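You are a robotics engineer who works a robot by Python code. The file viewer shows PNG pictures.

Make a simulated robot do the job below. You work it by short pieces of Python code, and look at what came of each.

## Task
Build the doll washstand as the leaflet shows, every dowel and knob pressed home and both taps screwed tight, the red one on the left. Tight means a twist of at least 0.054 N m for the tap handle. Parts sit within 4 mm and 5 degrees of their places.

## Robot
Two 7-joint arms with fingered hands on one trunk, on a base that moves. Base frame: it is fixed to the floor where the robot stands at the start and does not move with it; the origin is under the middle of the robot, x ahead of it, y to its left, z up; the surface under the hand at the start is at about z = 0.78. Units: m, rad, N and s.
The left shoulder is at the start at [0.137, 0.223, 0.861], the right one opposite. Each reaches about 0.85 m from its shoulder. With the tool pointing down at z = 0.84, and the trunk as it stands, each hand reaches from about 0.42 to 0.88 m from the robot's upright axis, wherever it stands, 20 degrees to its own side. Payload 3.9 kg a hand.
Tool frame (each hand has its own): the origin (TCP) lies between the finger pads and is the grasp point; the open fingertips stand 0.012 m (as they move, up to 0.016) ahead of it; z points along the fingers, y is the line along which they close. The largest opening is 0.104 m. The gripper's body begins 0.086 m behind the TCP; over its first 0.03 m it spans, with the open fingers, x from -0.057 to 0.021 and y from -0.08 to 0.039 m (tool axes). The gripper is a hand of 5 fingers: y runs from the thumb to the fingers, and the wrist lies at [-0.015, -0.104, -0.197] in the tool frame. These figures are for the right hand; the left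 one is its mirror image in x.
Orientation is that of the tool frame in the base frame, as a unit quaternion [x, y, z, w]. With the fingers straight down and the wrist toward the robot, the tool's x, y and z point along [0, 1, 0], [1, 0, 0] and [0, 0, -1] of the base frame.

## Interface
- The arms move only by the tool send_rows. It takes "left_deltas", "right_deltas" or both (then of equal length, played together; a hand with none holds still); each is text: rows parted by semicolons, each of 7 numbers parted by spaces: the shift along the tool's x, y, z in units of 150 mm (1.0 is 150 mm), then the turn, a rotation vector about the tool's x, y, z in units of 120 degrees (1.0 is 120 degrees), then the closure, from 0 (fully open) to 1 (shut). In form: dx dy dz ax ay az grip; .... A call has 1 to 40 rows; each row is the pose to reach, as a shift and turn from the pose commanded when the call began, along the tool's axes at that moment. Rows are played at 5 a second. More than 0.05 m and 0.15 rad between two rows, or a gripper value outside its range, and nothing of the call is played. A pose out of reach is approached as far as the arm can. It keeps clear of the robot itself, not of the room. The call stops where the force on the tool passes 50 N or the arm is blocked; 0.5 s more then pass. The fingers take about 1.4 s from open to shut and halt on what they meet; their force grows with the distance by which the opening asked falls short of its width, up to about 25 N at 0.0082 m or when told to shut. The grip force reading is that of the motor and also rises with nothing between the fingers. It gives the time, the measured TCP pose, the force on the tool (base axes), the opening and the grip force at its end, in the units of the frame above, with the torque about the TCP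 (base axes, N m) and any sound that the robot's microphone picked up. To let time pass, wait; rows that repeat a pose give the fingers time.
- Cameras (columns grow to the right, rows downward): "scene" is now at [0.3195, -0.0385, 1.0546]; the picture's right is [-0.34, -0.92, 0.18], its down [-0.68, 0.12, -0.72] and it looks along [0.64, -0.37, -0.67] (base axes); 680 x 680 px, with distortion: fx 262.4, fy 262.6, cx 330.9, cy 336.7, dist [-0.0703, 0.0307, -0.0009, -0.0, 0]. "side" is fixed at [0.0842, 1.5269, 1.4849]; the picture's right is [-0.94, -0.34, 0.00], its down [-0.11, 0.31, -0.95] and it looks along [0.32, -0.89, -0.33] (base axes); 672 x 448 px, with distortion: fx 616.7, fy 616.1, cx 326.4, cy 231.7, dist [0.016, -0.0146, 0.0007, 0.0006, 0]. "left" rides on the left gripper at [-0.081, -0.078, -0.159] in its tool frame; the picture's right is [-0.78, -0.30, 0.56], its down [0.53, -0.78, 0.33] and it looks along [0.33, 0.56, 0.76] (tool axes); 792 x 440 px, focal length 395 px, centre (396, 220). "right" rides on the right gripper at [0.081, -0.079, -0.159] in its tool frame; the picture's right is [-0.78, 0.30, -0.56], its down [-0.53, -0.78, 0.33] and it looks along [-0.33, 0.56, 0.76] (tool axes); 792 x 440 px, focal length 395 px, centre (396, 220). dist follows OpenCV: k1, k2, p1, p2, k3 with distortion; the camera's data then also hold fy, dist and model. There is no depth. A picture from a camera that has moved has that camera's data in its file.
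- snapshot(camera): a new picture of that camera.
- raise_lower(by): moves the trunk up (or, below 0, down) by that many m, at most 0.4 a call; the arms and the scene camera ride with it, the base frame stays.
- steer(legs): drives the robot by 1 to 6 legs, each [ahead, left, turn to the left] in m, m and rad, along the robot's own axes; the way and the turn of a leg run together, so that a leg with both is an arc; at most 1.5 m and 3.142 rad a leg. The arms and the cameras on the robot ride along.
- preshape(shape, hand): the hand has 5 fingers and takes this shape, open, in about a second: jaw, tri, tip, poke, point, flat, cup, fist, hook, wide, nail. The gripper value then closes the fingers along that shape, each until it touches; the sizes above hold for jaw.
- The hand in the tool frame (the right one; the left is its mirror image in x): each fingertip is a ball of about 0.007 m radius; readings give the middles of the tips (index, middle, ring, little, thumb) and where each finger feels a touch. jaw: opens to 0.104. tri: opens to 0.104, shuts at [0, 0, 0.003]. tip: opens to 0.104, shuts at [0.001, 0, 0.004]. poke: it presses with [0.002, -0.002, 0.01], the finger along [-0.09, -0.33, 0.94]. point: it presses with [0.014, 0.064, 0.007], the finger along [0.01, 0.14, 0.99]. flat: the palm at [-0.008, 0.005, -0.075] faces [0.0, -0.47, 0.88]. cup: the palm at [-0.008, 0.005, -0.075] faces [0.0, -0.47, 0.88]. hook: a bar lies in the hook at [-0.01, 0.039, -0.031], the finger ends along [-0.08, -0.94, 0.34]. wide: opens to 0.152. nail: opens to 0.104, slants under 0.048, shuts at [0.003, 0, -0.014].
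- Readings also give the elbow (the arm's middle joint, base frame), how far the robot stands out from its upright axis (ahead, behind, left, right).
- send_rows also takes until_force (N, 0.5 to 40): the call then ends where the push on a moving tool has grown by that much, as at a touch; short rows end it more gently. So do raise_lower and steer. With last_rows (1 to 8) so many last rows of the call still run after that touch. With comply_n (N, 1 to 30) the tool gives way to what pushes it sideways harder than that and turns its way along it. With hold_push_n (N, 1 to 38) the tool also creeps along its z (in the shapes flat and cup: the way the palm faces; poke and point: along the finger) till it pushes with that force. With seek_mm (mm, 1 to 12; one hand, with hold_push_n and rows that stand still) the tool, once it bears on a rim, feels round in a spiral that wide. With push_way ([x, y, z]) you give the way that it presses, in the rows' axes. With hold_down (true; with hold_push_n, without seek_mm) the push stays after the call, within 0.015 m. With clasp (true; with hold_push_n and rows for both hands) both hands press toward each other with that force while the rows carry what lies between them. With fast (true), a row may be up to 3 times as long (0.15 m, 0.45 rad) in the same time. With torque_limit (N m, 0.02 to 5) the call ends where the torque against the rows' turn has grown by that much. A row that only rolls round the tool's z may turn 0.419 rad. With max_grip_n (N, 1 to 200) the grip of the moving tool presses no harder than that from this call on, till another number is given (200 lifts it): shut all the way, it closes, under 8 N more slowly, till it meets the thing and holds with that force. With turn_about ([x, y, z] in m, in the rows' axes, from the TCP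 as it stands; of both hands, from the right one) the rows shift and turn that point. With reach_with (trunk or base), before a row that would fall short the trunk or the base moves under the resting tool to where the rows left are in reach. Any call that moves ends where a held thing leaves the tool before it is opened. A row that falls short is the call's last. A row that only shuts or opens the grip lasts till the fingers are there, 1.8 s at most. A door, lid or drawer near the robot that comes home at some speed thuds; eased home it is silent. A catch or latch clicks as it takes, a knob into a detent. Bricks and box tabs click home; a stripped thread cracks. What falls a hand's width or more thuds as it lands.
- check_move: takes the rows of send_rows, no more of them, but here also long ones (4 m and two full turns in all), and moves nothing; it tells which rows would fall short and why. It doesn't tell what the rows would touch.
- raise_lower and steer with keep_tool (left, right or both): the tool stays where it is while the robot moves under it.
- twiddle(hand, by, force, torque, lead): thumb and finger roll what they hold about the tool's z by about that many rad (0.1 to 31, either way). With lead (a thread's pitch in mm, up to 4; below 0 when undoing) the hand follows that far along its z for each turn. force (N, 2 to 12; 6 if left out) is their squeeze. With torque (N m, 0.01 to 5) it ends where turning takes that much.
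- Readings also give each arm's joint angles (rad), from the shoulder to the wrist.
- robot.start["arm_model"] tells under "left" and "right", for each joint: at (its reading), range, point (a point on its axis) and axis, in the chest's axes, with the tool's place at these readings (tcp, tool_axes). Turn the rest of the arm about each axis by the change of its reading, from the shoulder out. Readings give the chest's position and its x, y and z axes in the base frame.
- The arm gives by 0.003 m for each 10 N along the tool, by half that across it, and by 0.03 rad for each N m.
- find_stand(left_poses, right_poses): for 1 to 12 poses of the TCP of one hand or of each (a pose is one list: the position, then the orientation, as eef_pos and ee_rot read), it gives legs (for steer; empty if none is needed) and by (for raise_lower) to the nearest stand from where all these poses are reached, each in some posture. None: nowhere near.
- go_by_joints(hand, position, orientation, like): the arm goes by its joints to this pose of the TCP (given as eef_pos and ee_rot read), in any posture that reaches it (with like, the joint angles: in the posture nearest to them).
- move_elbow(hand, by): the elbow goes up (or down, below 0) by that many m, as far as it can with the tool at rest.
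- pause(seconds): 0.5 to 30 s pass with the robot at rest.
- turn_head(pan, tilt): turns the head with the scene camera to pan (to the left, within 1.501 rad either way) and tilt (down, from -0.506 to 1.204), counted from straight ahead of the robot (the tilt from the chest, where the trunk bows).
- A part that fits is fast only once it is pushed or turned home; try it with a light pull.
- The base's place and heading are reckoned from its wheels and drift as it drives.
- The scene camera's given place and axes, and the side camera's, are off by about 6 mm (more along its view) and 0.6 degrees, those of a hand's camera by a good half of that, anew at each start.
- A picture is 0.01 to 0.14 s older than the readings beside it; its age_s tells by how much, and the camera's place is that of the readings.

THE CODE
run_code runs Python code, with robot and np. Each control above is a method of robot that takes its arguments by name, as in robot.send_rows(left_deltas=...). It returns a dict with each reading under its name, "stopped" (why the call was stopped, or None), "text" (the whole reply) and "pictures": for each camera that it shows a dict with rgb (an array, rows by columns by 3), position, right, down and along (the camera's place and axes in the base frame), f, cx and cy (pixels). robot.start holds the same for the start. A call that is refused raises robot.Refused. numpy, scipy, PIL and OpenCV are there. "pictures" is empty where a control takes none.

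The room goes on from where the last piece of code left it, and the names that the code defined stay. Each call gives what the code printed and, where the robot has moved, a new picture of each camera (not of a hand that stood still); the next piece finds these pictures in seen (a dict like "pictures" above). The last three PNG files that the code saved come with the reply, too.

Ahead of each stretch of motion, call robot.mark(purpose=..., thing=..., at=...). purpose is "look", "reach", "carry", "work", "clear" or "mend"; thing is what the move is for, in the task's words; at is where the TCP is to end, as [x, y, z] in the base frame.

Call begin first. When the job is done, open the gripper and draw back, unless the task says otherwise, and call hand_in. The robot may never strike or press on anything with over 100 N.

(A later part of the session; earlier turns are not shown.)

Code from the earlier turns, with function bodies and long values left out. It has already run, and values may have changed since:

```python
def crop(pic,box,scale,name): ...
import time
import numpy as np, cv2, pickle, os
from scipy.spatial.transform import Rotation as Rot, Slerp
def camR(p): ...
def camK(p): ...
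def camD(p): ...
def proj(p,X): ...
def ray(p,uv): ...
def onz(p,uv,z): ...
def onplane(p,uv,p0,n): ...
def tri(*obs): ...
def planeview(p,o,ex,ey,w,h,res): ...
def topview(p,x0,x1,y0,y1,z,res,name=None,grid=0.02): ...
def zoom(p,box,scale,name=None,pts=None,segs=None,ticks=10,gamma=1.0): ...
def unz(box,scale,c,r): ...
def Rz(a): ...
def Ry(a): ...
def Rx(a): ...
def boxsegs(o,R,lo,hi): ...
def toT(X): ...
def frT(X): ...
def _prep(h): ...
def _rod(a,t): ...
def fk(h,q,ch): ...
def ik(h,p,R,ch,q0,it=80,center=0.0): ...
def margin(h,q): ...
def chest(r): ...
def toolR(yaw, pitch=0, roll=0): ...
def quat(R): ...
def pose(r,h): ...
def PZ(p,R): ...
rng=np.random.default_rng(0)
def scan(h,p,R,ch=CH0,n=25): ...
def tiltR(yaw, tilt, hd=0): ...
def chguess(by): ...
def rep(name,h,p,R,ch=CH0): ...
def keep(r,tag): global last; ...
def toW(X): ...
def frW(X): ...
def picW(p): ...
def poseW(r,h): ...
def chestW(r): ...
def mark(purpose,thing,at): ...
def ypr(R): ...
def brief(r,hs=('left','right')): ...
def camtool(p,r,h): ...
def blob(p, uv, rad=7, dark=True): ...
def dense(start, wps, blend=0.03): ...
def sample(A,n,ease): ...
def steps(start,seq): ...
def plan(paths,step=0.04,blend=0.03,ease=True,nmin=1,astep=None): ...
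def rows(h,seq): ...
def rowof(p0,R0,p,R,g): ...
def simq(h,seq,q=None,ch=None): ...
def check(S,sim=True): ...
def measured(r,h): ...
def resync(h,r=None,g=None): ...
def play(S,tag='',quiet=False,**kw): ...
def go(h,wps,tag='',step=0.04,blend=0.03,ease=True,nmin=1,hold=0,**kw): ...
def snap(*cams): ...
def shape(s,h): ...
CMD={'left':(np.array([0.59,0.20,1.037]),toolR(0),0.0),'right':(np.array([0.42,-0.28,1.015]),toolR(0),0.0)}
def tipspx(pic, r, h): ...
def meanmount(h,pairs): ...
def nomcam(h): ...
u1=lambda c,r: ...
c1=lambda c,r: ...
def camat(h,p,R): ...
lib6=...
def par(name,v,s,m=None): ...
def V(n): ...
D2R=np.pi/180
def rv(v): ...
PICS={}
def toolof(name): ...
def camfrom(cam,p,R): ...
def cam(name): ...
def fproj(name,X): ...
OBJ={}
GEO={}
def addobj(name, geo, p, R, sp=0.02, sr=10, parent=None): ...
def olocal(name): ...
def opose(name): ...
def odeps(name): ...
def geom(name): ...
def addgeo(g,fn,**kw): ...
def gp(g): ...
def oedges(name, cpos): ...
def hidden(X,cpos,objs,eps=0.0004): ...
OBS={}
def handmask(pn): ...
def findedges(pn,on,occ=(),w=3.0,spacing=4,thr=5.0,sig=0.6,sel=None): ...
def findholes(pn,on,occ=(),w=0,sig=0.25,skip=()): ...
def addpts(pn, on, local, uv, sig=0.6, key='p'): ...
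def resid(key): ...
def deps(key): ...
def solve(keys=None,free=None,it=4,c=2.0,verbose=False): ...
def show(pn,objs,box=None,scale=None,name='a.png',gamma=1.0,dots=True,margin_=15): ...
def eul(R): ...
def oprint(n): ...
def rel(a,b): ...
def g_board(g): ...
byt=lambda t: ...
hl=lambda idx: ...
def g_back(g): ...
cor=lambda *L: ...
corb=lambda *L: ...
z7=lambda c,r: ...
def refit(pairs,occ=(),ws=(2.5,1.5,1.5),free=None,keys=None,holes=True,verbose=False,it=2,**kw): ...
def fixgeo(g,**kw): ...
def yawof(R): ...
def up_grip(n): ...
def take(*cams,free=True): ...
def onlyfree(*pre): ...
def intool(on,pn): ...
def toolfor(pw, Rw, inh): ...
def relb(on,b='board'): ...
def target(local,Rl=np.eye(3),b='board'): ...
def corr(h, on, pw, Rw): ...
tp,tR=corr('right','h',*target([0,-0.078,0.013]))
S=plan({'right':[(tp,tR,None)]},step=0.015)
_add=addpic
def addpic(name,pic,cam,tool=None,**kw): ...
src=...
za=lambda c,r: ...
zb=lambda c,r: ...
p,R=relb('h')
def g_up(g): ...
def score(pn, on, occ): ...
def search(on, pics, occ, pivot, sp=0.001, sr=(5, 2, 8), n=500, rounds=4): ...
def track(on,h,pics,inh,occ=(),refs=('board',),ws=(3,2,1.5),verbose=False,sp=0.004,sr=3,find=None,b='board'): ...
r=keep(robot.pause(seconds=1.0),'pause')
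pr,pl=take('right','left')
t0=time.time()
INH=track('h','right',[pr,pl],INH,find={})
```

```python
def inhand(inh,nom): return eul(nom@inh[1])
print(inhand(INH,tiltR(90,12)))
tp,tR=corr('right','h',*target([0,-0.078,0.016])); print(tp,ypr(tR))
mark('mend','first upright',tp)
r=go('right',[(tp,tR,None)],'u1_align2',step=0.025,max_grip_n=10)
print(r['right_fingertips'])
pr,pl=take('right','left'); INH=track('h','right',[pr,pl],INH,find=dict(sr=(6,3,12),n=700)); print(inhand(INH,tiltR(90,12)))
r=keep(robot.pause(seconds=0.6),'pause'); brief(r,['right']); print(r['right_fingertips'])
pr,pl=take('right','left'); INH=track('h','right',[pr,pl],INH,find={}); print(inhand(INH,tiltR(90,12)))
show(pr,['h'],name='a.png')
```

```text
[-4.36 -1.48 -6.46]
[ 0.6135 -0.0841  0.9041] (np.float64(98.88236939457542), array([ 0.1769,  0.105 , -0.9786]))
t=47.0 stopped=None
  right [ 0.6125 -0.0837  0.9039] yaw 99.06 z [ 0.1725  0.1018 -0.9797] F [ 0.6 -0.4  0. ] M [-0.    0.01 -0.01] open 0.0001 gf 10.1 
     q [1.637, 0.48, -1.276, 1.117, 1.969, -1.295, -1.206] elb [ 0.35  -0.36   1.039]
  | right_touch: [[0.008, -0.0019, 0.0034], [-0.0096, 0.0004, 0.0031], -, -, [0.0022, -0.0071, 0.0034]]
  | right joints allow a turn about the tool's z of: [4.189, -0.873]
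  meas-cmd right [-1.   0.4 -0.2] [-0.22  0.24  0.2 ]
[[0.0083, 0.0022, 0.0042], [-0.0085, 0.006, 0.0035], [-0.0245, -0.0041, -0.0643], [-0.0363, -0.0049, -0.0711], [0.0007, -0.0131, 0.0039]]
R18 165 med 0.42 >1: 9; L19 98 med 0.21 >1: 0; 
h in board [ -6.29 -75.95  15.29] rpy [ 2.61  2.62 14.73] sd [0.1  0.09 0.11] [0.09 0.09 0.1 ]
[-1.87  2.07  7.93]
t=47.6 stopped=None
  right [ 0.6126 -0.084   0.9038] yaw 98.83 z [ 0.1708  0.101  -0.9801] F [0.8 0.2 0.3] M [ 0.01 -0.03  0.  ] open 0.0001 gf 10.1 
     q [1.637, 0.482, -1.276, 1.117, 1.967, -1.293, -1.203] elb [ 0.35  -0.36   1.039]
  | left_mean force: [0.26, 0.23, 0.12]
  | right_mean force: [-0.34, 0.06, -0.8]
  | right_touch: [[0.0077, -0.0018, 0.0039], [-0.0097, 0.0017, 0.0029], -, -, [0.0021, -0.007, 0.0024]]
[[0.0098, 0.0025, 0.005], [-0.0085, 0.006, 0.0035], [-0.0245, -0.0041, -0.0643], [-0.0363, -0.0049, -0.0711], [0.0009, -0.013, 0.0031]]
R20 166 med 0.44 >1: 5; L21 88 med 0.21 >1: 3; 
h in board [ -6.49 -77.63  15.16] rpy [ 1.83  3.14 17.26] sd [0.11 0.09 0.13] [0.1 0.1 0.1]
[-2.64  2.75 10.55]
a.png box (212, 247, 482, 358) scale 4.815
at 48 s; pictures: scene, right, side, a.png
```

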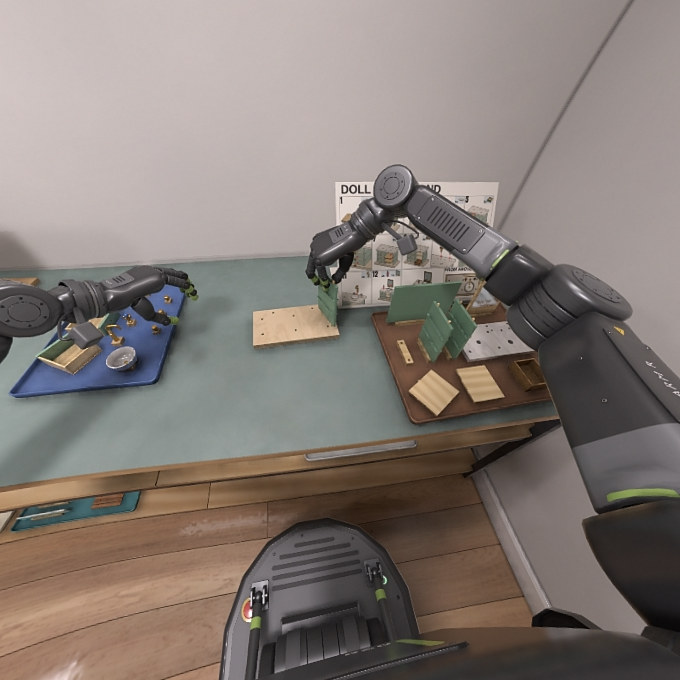

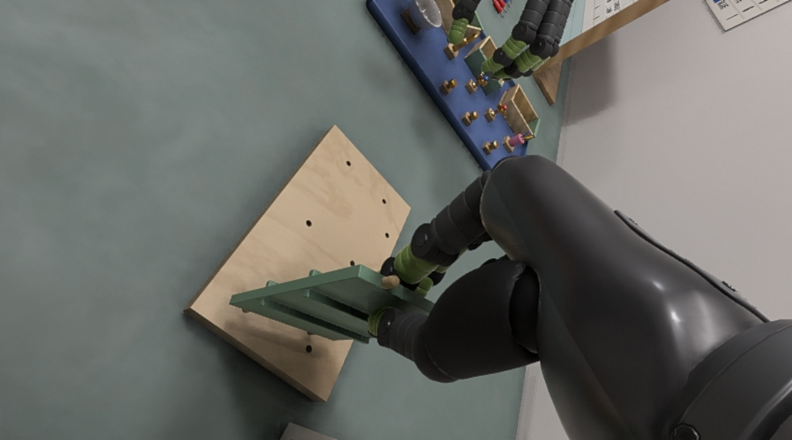

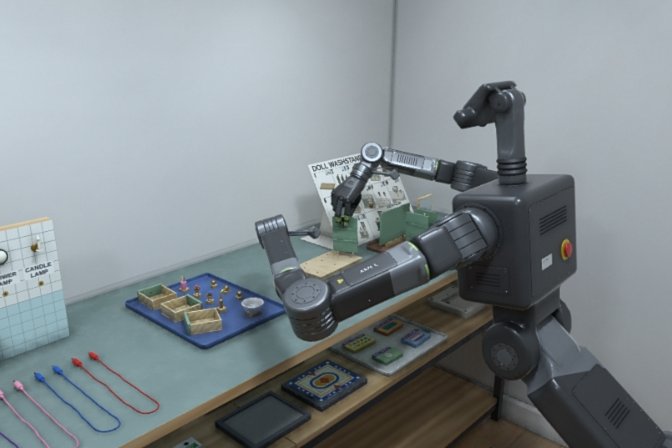

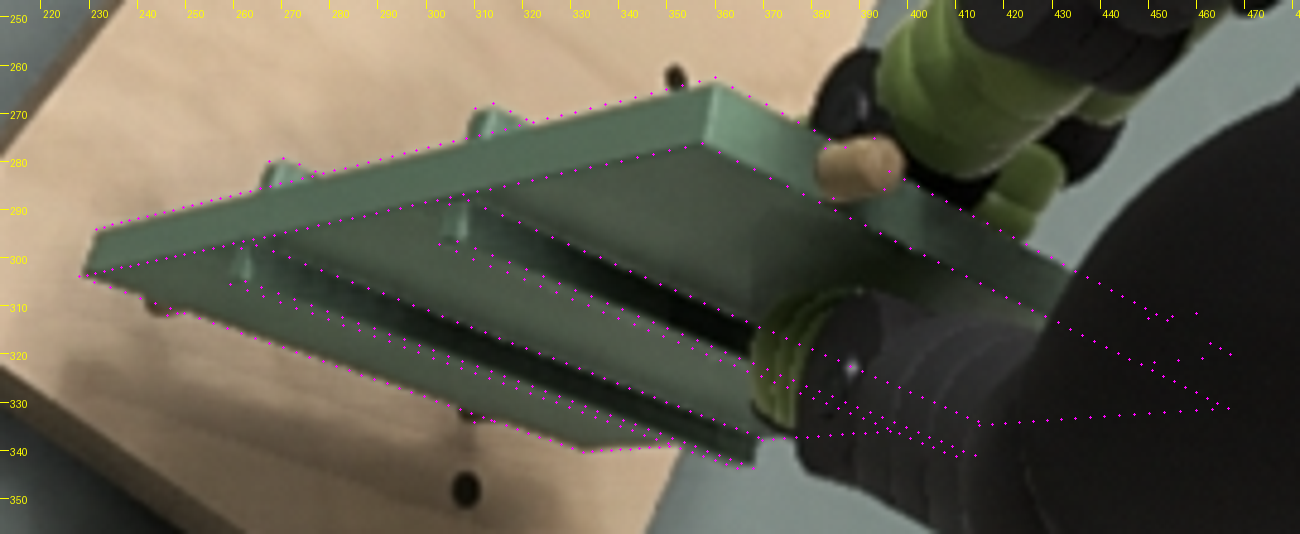

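```python
HIST=[]
def rec(inh): HIST.append((last['clock'],inh))
rec(INH)
def predict(inh,prev,dt_prev,dt,gain=1.0):
    f=gain*dt/dt_prev; dR=Rot.from_rotvec(Rot.from_matrix(inh[1]@prev[1].T).as_rotvec()*f).as_matrix()
    return inh[0]+(inh[0]-prev[0])*f,dR@inh[1]
def aim(h,own,inh,pw,Rw):
    # commanded pose that puts a part held as inh at (pw,Rw); keeps the offset between commanded and seen tool pose
    tp,tR=toolof(own); gp_,gR=toolfor(pw,Rw,inh); cp,cR,_=CMD[h]; dR=gR@tR.T
    return gp_+(cp-tp),dR@cR
nom=tiltR(90,12)
pred=(INH[0],nom.T@Rot.from_euler('xyz',[-3.3,3.0,13],degrees=True).as_matrix()); 
piv=np.array([0,-0.004,0.003]); dR=pred[1]@INH[1].T; pred=(piv+dR@(INH[0]-piv),pred[1])
tp,tR=aim('right',pr,pred,*target([0,-0.078,0.0135])); print(tp,ypr(tR))
mark('carry','first upright',tp)
r=go('right',[(tp,tR,None)],'u1_align3',step=0.04,ease=False,max_grip_n=5)
pr,pl=take('right','left'); INH=track('h','right',[pr,pl],pred,find=dict(sr=(4,3,6),n=400)); print(inhand(INH,nom)); rec(INH)
def dowels(on,pts,b='board'):
    p,R=rel(on,b); return np.round((np.array(pts)@R.T+p)*1000,2)
UD=[(-0.025,0,-0.01),(0.025,0,-0.01)]; print(dowels('h',UD))
```

```text
[ 0.6154 -0.0826  0.9025] (np.float64(79.43814895729875), array([ 0.2571,  0.0215, -0.9662]))
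t=48.7 stopped=None
  right [ 0.6145 -0.0833  0.9025] yaw 79.64 z [ 0.2572  0.0177 -0.9662] F [ 0.7 -0.9 -0.3] M [0.03 0.02 0.01] open 0.0001 gf 5.6 
     q [1.677, 0.602, -1.389, 1.412, 1.74, -0.998, -0.717] elb [ 0.334 -0.395  1.05 ]
  | right_touch: [[0.0078, -0.0009, 0.0039], [-0.0092, 0.0022, 0.0046], -, -, [0.0007, -0.0062, 0.0046]]
  | right joints allow a turn about the tool's z of: [3.665, -1.745]
  meas-cmd right [-0.9 -0.7 -0. ] [-0.28 -0.01  0.19]
R22 151 med 0.34 >1: 3; L23 139 med 0.35 >1: 11; 
h in board [ -2.36 -81.41  13.7 ] rpy [-2.97  1.45 -6.53] sd [0.12 0.15 0.13] [0.1  0.1  0.09]
[-6.61  4.36  6.31]
[[-27.5  -79.05   4.35]
 [ 22.16 -84.74   3.08]]
at 49 s; pictures: scene, right, side
```

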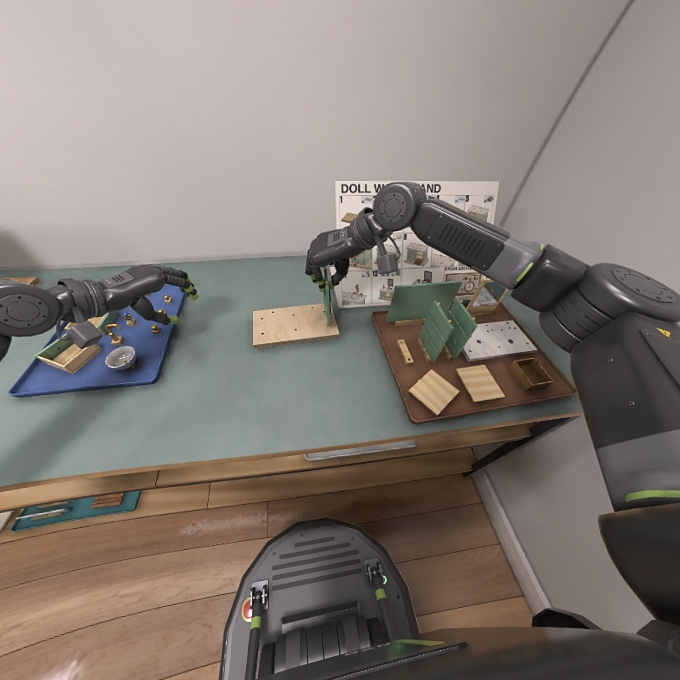

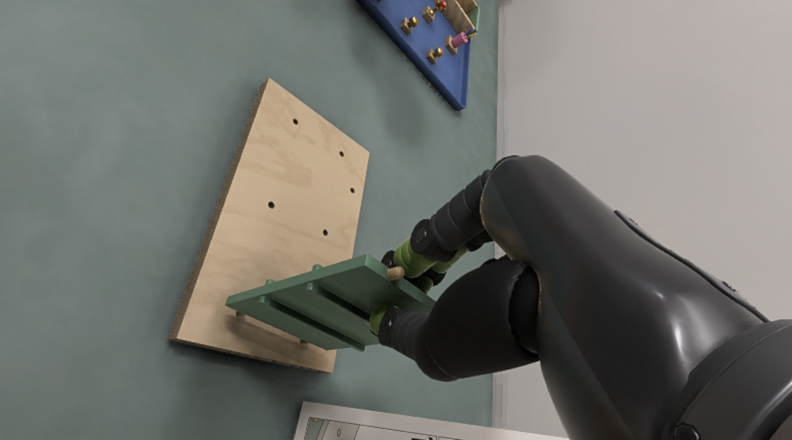

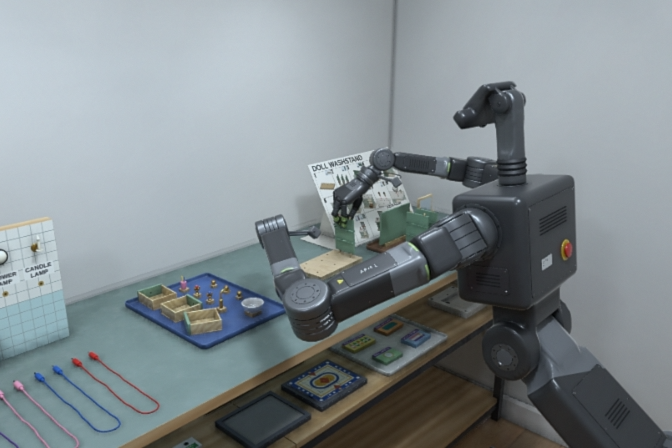

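```python
tp,tR=aim('right',pr,INH,*target([0,-0.078,0.0125])); print(tp,ypr(tR))
r=go('right',[(tp,tR,None)],'u1_align4',step=0.04,ease=False)
pr,pl=take('right','left'); INH=track('h','right',[pr,pl],INH,find=dict(sr=(3,2,4),n=300)); print(inhand(INH,nom)); rec(INH)
print(dowels('h',UD))
show(pl,['h','board'],box=(570,20,700,100),name='b.png')
```

```text
[ 0.6145 -0.0842  0.9016] (np.float64(86.04391179629305), array([ 0.2753,  0.1013, -0.956 ]))
t=49.4 stopped=None
  right [ 0.6149 -0.0849  0.9018] yaw 86.09 z [ 0.2801  0.1062 -0.9541] F [-0.3 -0.6 -1.2] M [ 0.02 -0.01  0.02] open 0.0008 gf 5.2 
     q [1.62, 0.618, -1.321, 1.382, 1.84, -1.009, -0.922] elb [ 0.333 -0.398  1.033]
  | right_touch: [[0.0075, -0.0014, 0.0046], [-0.0099, 0.0015, 0.0044], -, -, [0.0011, -0.0058, 0.0033]]
  | right joints allow a turn about the tool's z of: [3.665, -2.094]
  meas-cmd right [ 0.4 -0.7  0.2] [ 0.29 -0.29  0.01]
R24 149 med 0.42 >1: 4; L25 104 med 0.22 >1: 5; 
h in board [ -3.18 -76.93  12.8 ] rpy [ 1.05  2.39 -0.37] sd [0.11 0.09 0.14] [0.1 0.1 0.1]
[-5.99  6.95  5.67]
[[-28.57 -76.59   3.85]
 [ 21.38 -76.91   1.77]]
b.png box (570, 20, 700, 100) scale 10.000
at 49 s; pictures: scene, right, side, b.png
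```

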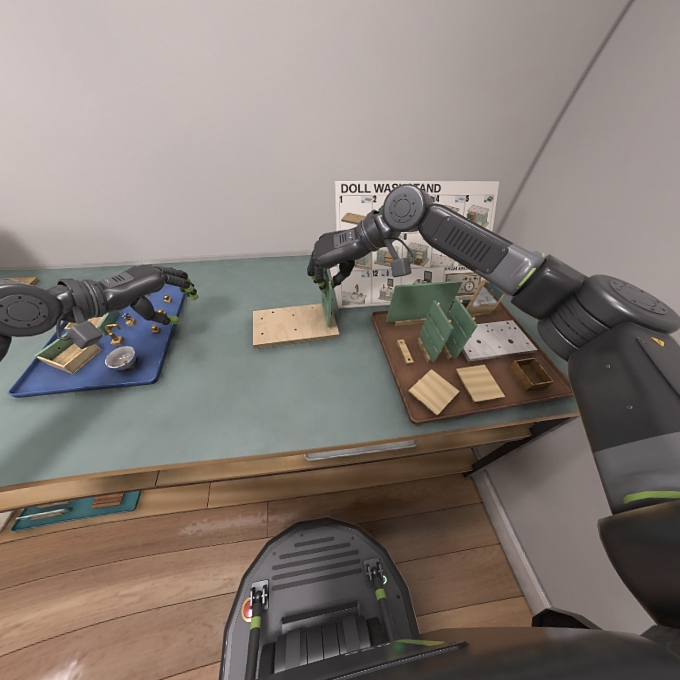

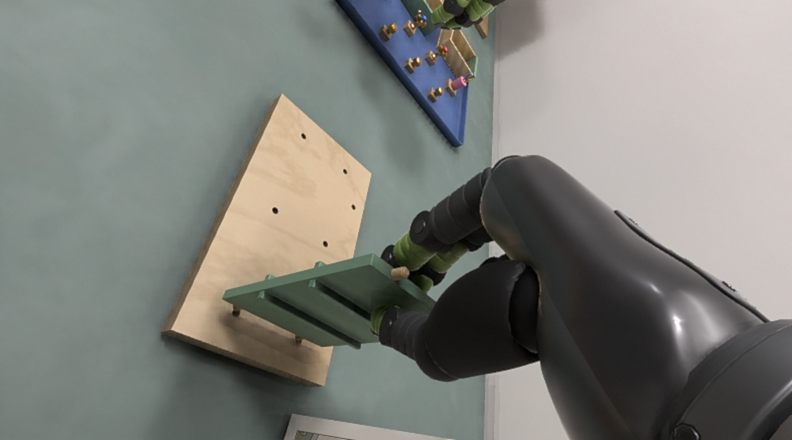

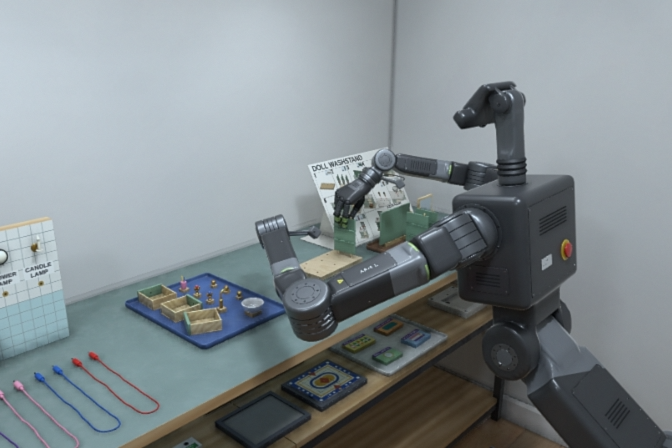

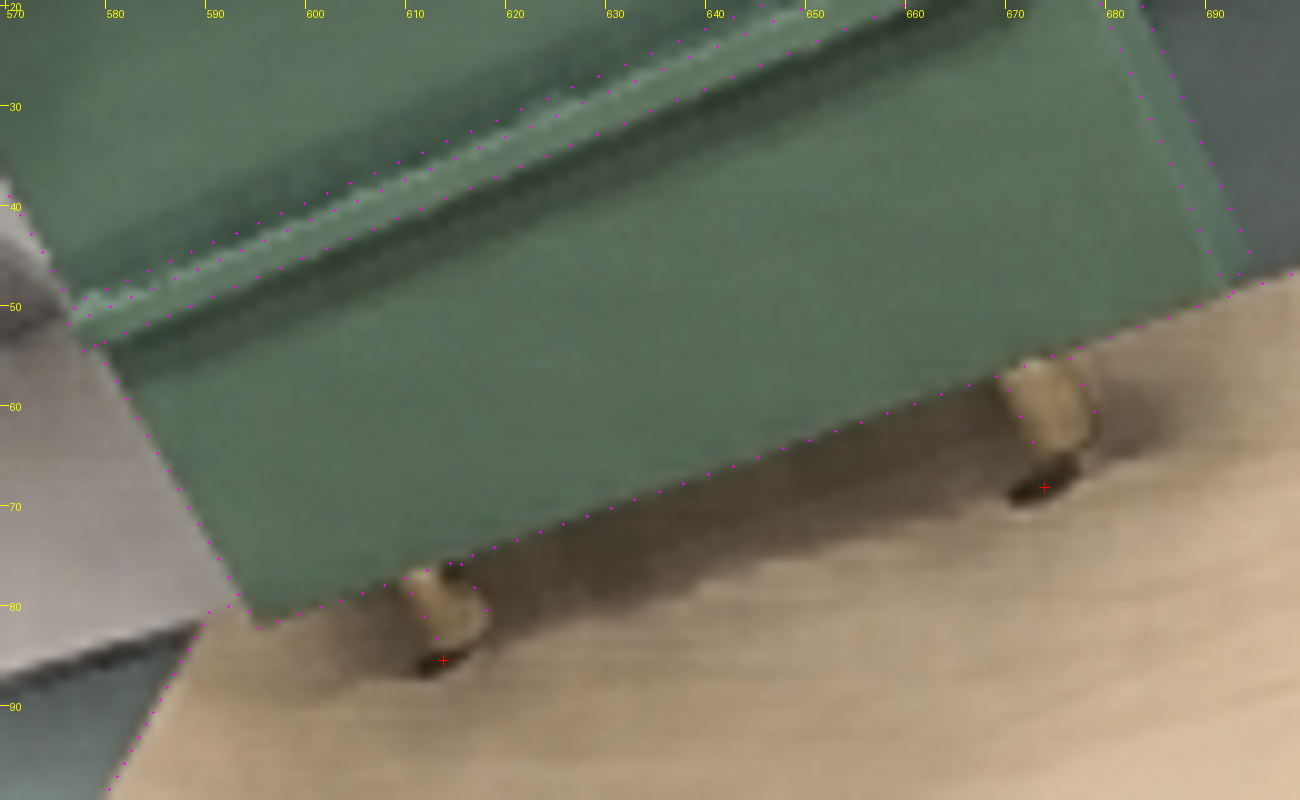

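```python
pred=predict(INH,HIST[-2][1],HIST[-1][0]-HIST[-2][0],0.7,0.5)
tp,tR=aim('right',pr,pred,*target([0,-0.078,0.012])); print(tp,ypr(tR))
r=go('right',[(tp,tR,None)],'u1_align5',step=0.04,ease=False)
pr,pl=take('right','left'); INH=track('h','right',[pr,pl],pred,find=dict(sr=(2,2,3),n=200)); print(inhand(INH,nom)); rec(INH)
print(dowels('h',UD)); print(r['right_fingertips'])
show(pl,['h','board'],box=(570,20,700,100),name='b.png')
```

```text
[ 0.6135 -0.0836  0.9005] (np.float64(87.05022422329294), array([ 0.3365,  0.0838, -0.9379]))
t=50.1 stopped=None
  right [ 0.6125 -0.0843  0.9004] yaw 87.06 z [ 0.3375  0.0853 -0.9374] F [ 0.3 -0.6  0.1] M [0.02 0.01 0.04] open 0.0008 gf 5.4 
     q [1.62, 0.637, -1.333, 1.44, 1.778, -0.969, -0.909] elb [ 0.329 -0.404  1.034]
  | right_touch: [[0.0077, -0.0004, 0.0042], [-0.0102, 0.0023, 0.0035], -, -, [0.0008, -0.0063, 0.0026]]
  | right joints allow a turn about the tool's z of: [3.491, -2.269]
  meas-cmd right [-1.  -0.7 -0.1] [ 0.09 -0.06  0.  ]
R26 166 med 0.42 >1: 4; L27 119 med 0.36 >1: 4; 
h in board [  0.73 -78.47  11.54] rpy [-0.45 -0.94  0.16] sd [0.11 0.09 0.14] [0.1  0.1  0.09]
[-5.92  7.1   5.69]
[[-24.1  -78.62   1.13]
 [ 25.89 -78.48   1.96]]
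[[0.0088, 0.0048, 0.0036], [-0.0091, 0.0073, 0.0039], [-0.0252, -0.0034, -0.0642], [-0.037, -0.0046, -0.0704], [-0.0002, -0.0112, 0.0029]]
b.png box (570, 20, 700, 100) scale 10.000
at 50 s; pictures: scene, right, side, b.png
```

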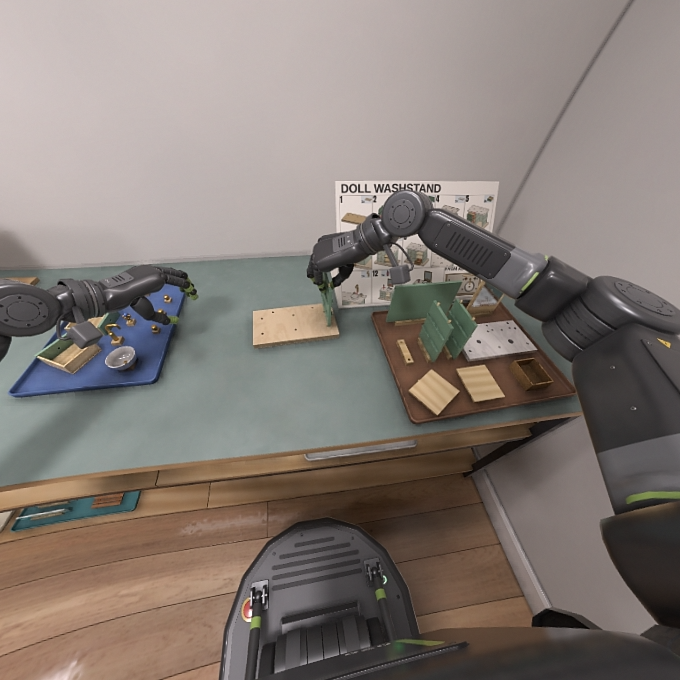

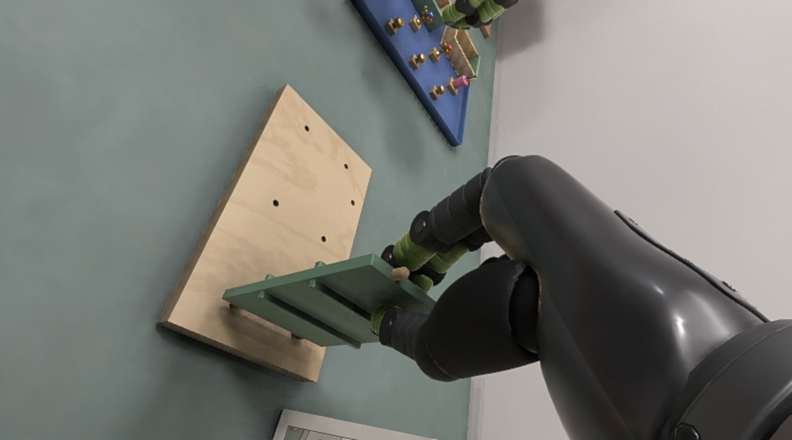

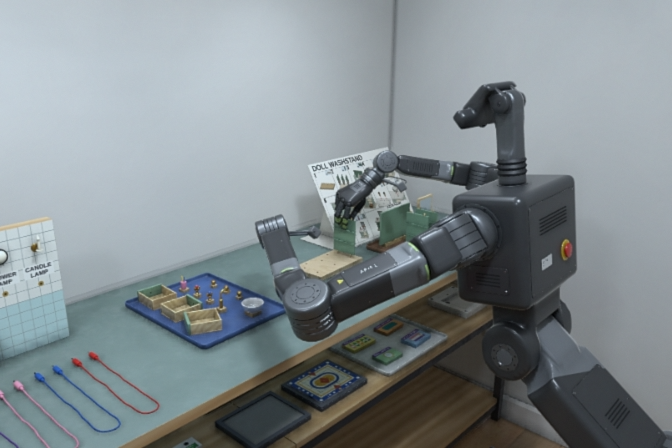

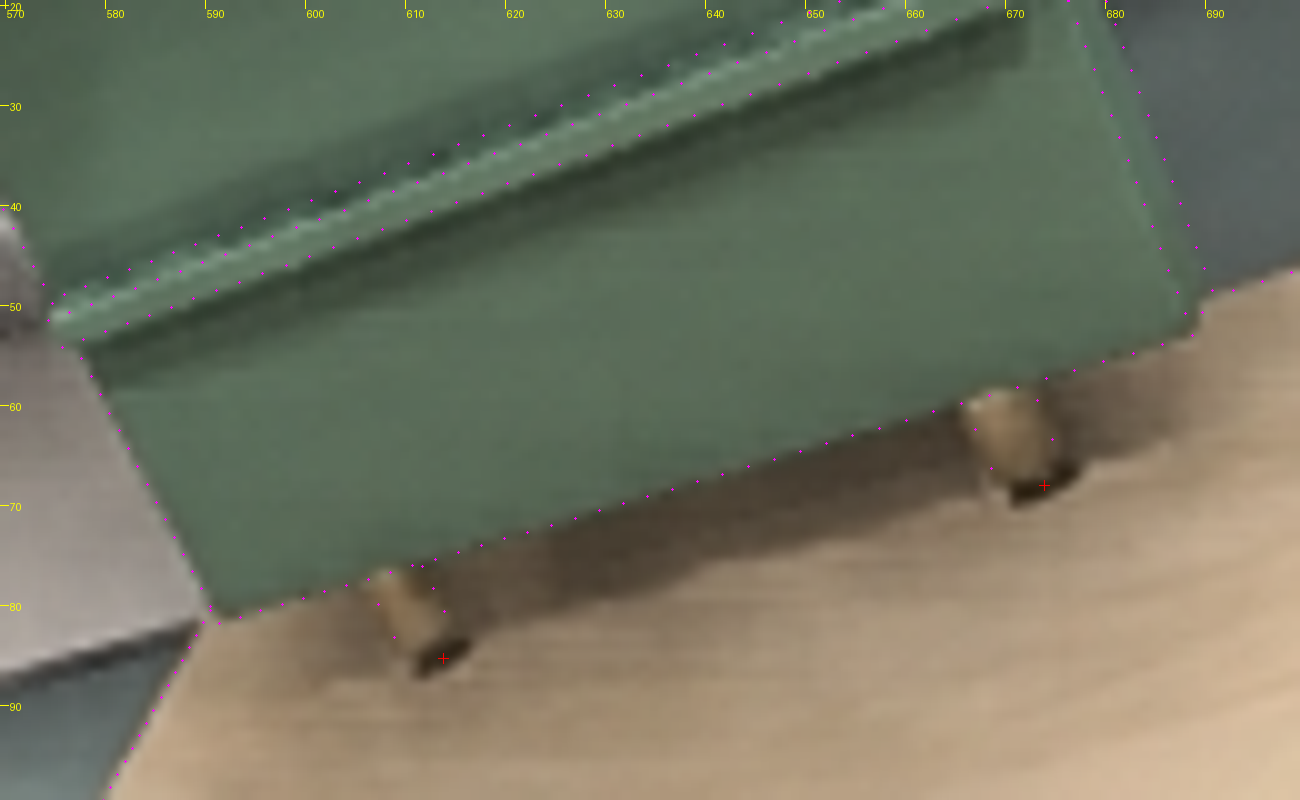

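```python
def down(h,own,inh,local,zs,Rl=np.eye(3),b='board'):
    out=[]
    for z in zs:
        tp,tR=aim(h,own,inh,*target([local[0],local[1],z],Rl,b)); out.append((tp,tR,CMD[h][2]))
    return {h:out}
mark('work','first upright',CMD['right'][0]-[0,0,0.011])
r=play(down('right',pr,INH,[0,-0.078],[0.0112,0.009,0.007,0.005,0.003,0.001]),'u1_in',until_force=3)
pr,pl=take('right','left'); INH=track('h','right',[pr,pl],INH,find=dict(sr=(2,2,3),n=200)); print(inhand(INH,nom))
print(dowels('h',UD))
show(pl,['h','board'],box=(570,20,700,100),name='b.png')
```

```text
t=51.7 stopped=stopped in row 6 (right hand): the force on the tool changed by as much as was asked; the commanded pose now lies on the row's line, as far along as the tool got
  right [ 0.6151 -0.0843  0.8957] yaw 86.97 z [ 0.3231  0.0909 -0.942 ] F [-0.2  0.2 -0.7] M [-0.02  0.    0.03] open 0.0 gf 4.9 
     q [1.606, 0.63, -1.325, 1.422, 1.792, -0.976, -0.922] elb [ 0.328 -0.402  1.03 ]
  | right_touch: [[0.01, -0.0007, 0.0038], [-0.0105, 0.0023, 0.0039], -, -, [0.0, -0.0057, 0.004]]
  | right joints allow a turn about the tool's z of: [3.491, -2.094]
  | stopped in row 6 (right hand): the force on the tool changed by as much as was asked; the commanded pose now lies on the row's line, as far along as the tool got
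  meas-cmd right [0. 0. 0.] [0. 0. 0.]
R28 158 med 0.44 >1: 5; L29 125 med 0.29 >1: 1; 
h in board [  0.06 -78.19   6.65] rpy [-0.22  0.19  0.11] sd [0.11 0.09 0.14] [0.1  0.09 0.09]
[-6.25  7.29  5.59]
[[-24.98 -78.28  -3.27]
 [ 25.02 -78.18  -3.44]]
b.png box (570, 20, 700, 100) scale 10.000
at 52 s; pictures: scene, right, side, b.png
```

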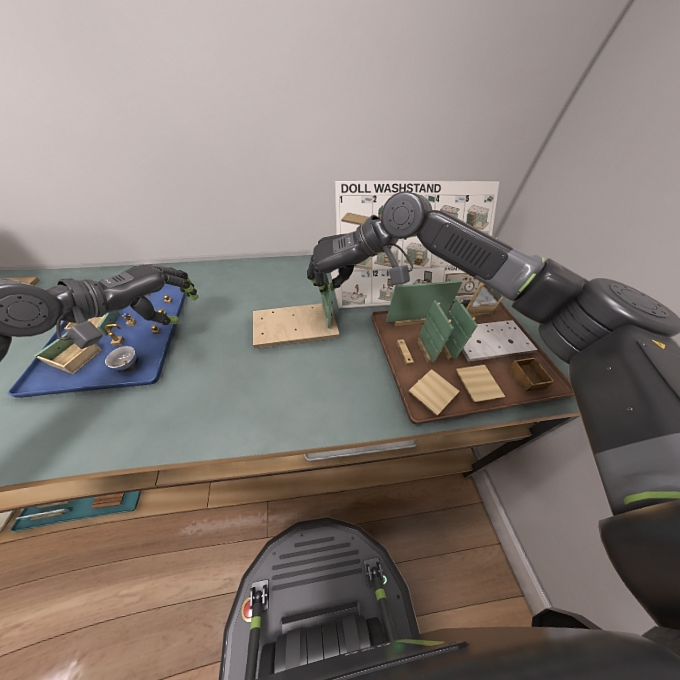

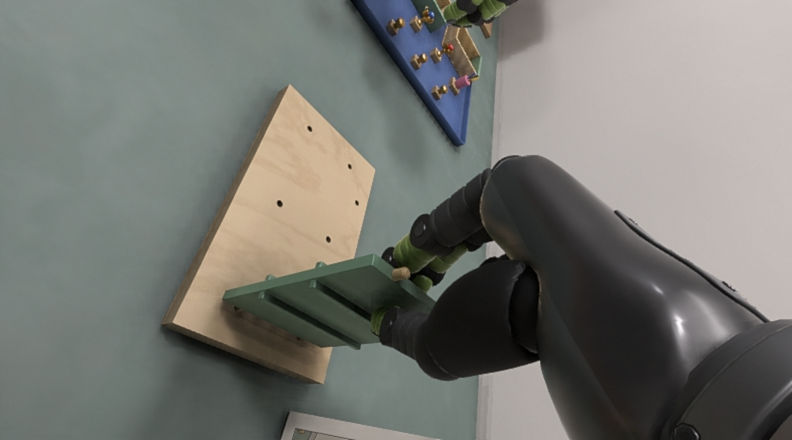

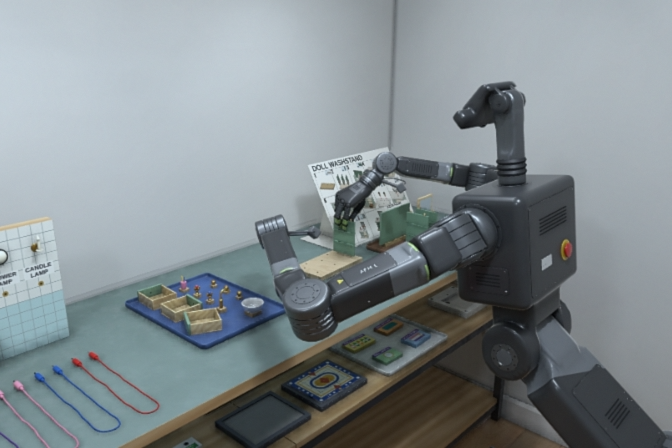

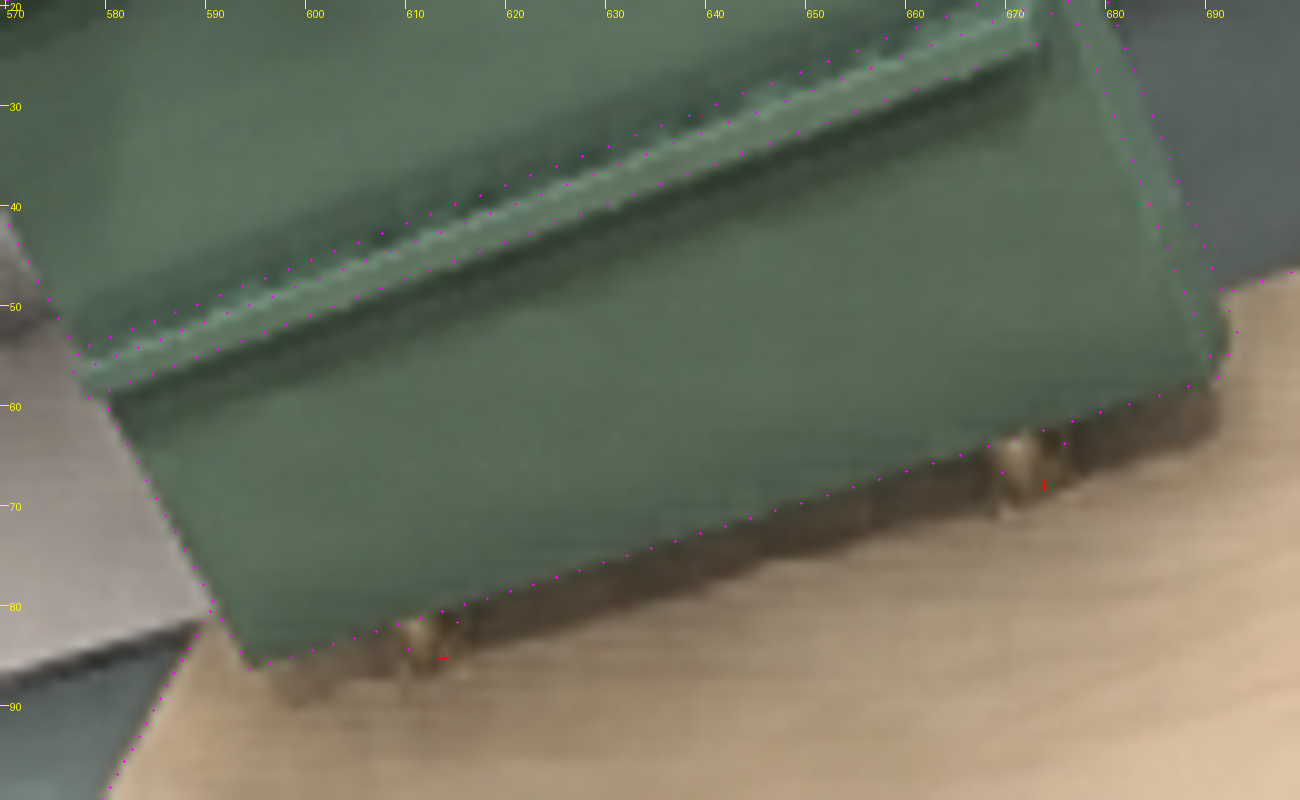

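```python
def dz(h,zs,g=None,d=(0,0,1.)):
    p,R,g0=CMD[h]; return {h:[(p+np.array(d)*z,R,g0 if g is None else g) for z in zs]}
mark('work','first upright',CMD['right'][0]-[0,0,0.007])
r=play(dz('right',[0,-0.0005,-0.002,-0.004,-0.006,-0.008,-0.010,-0.012,-0.014]),'u1_press',until_force=22,max_grip_n=25)
pr,pl=take('right','left',free=False)
def refit_placed(on,geo,local,Rl,pics,occ=(),b='board',refs=('board',),find=None):
    for k in [k for k in OBS if k[1]==on]: del OBS[k]
    addobj(on,geo,*target(local,Rl,b),0.004,3); oc=list(occ)+[on]
    refit([(p,r_) for p in pics for r_ in refs],occ=oc,ws=(5,3,1.5),free=['pic:'+p for p in pics])
    if find is not None: search(on,pics,oc,opose(on)[0],**find)
    refit([(p,on) for p in pics],occ=oc,ws=(3,2,1.5),free=['obj:'+on]); return relb(on,b)
refit_placed('h','up',[0,-0.078,0.002],np.eye(3),[pr,pl],find=dict(sp=(0.0003,0.0003,0.003),sr=(1,1,0.3),n=200))
show(pl,['h','board'],box=(570,20,700,100),name='b.png')
```

```text
t=53.9 stopped=None
  right [ 0.6141 -0.0814  0.8879] yaw 86.81 z [ 0.326   0.0985 -0.9402] F [-0.7  0.1  9.1] M [ 0.    0.02 -0.01] open 0.0 gf 25.4 
     q [1.587, 0.63, -1.321, 1.419, 1.785, -0.96, -0.932] elb [ 0.327 -0.402  1.024]
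  | right_touch: [[0.008, 0.0, 0.0041], [-0.0098, 0.0015, 0.0026], -, -, [-0.0015, -0.0051, 0.003]]
  | right joints allow a turn about the tool's z of: [3.491, -2.094]
  | heard: snap
  meas-cmd right [-1.   2.8  6.2] [ 0.52 -0.15 -0.17]
h in board [  0.21 -77.98   0.76] rpy [-0.8   0.85  0.03] sd [0.09 0.06 0.06] [0.06 0.06 0.07]
b.png box (570, 20, 700, 100) scale 10.000
at 54 s; pictures: scene, right, side, b.png
```

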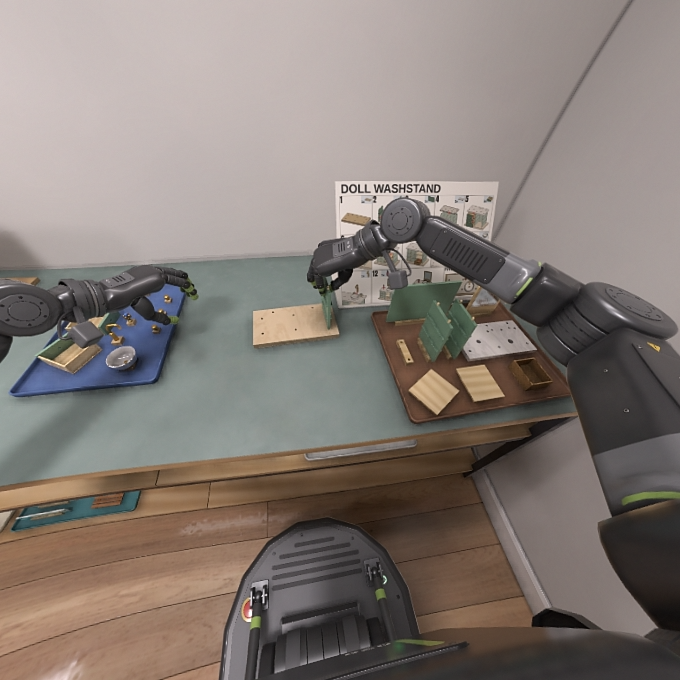

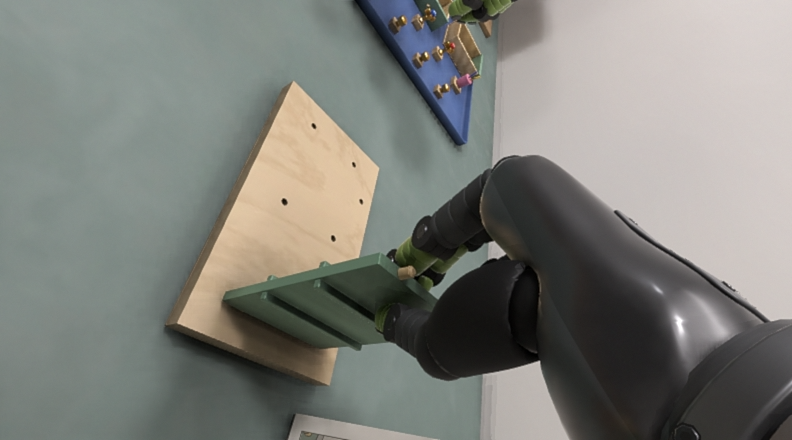

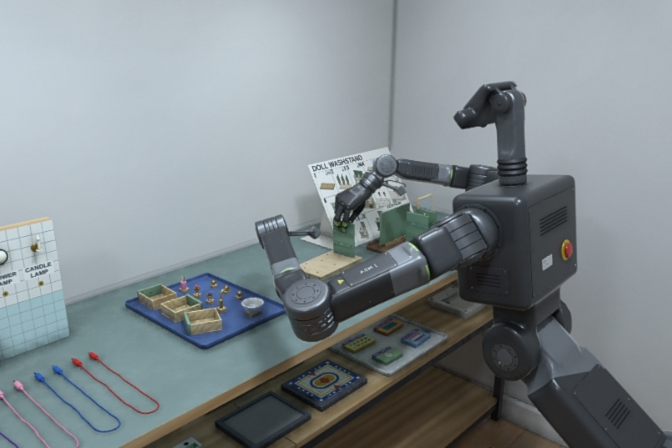

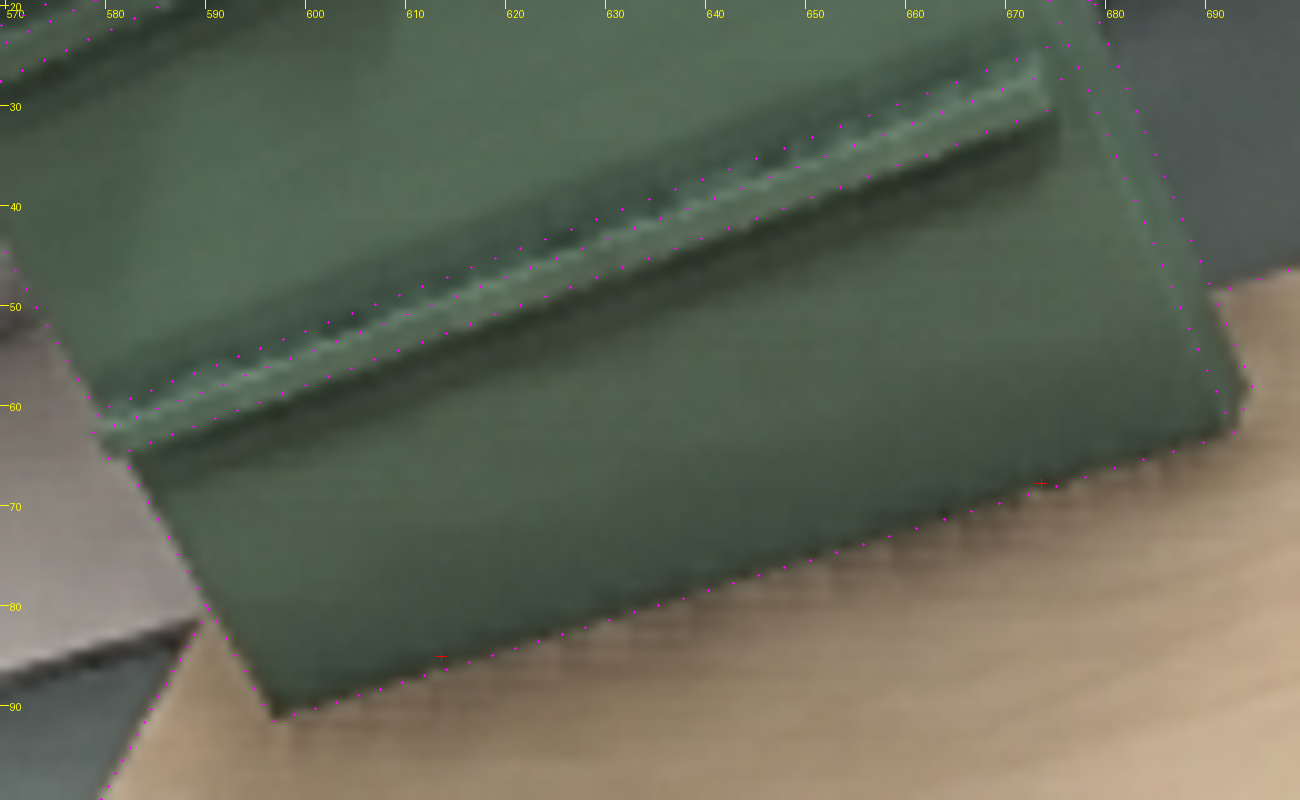

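```python
p,R,g=CMD['right']
r=play({'right':[(p+np.array([-0.0012,-0.0015,0])*min(1,(i+1)/2)+[0,0,-0.002*(i+1)],R,g) for i in range(5)]},'u1_press2',until_force=13)
pr,pl=take('right','left',free=False)
refit_placed('h','up',[0,-0.078,0.0005],np.eye(3),[pr,pl]);
show(pl,['h','board'],box=(570,20,700,100),name='b.png')
```

```text
t=55.4 stopped=None
  right [ 0.6139 -0.0843  0.8875] yaw 86.87 z [ 0.337  0.102 -0.936] F [ 0.   0.4 20.2] M [-0.02 -0.04 -0.07] open 0.0 gf 24.7 
     q [1.574, 0.637, -1.318, 1.429, 1.778, -0.946, -0.934] elb [ 0.325 -0.406  1.024]
  | right_touch: [[0.0101, -0.0002, 0.0033], [-0.0101, 0.0022, 0.0027], -, -, [-0.0013, -0.0039, 0.0023]]
  | right joints allow a turn about the tool's z of: [3.491, -2.269]
  meas-cmd right [ 0.   1.5 15.8] [ 0.75 -0.82 -0.19]
h in board [  0.16 -77.98   0.26] rpy [-0.95  0.03  0.03] sd [0.08 0.06 0.06] [0.06 0.06 0.07]
b.png box (570, 20, 700, 100) scale 10.000
at 55 s; pictures: scene, side, b.png
```

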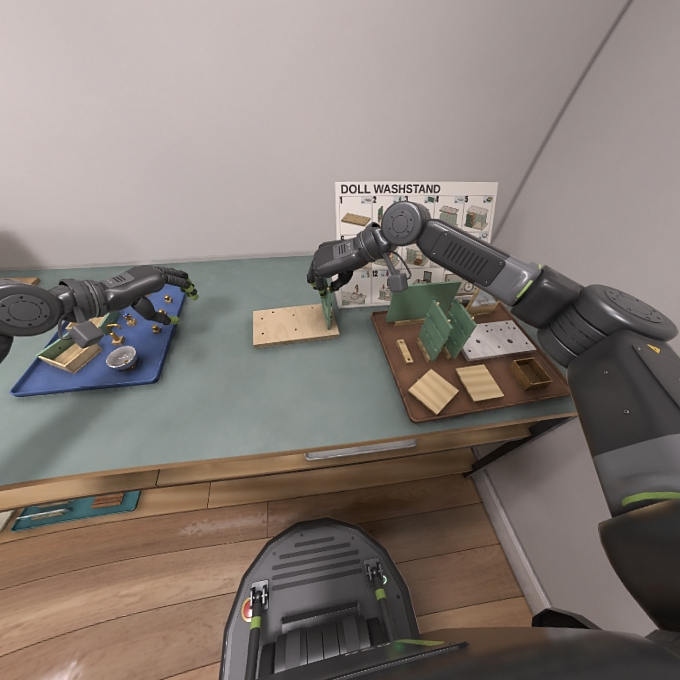

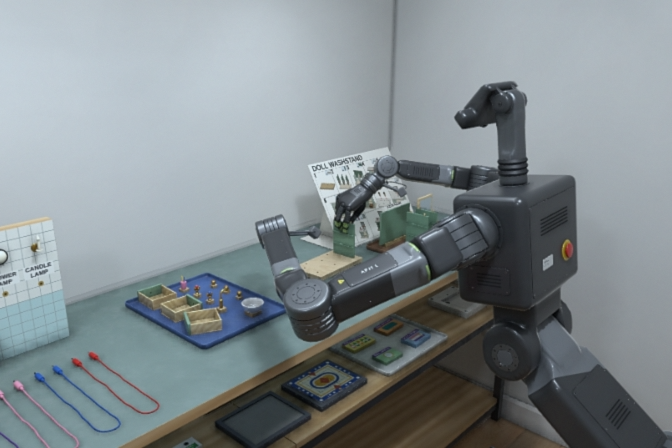

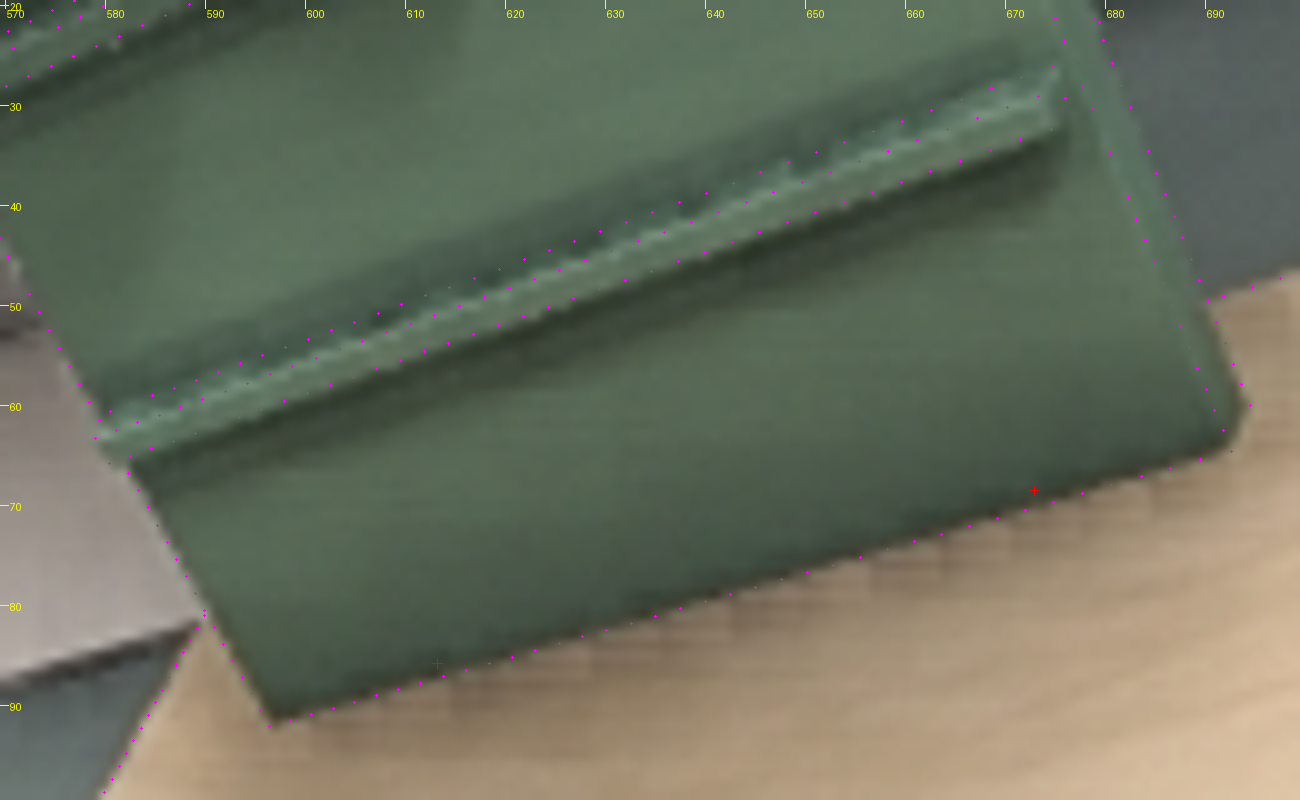

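```python
p,R,g=CMD['right']
r=play({'right':[(p+np.array([0,-0.0008,0])*min(1,(i+1)/2)+[0,0,z],R,g) for i,z in enumerate([0.007,0.014,0.018,0.0205,0.0205])]},'u1_pull')
pr,pl=take('right','left',free=False)
refit_placed('h','up',[0,-0.078,0.0005],np.eye(3),[pr,pl]);
```

```text
t=56.6 stopped=None
  right [ 0.613  -0.0857  0.8908] yaw 86.97 z [ 0.321   0.0926 -0.9425] F [-0.3  0.7 -4.4] M [ 0.05  0.01 -0.04] open 0.0 gf 24.8 
     q [1.588, 0.639, -1.311, 1.433, 1.78, -0.977, -0.922] elb [ 0.326 -0.406  1.027]
  | right_touch: [[0.0105, -0.0002, 0.0045], [-0.0105, 0.0032, 0.0033], -, -, [-0.0013, -0.0046, 0.0039]]
  | right joints allow a turn about the tool's z of: [3.491, -2.094]
  meas-cmd right [-0.9  0.8 -1.4] [0.09 0.13 0.02]
h in board [ -0.22 -78.53   1.19] rpy [ 0.93  0.2  -0.23] sd [0.09 0.07 0.06] [0.07 0.07 0.09]
at 57 s; pictures: scene, right, side
```

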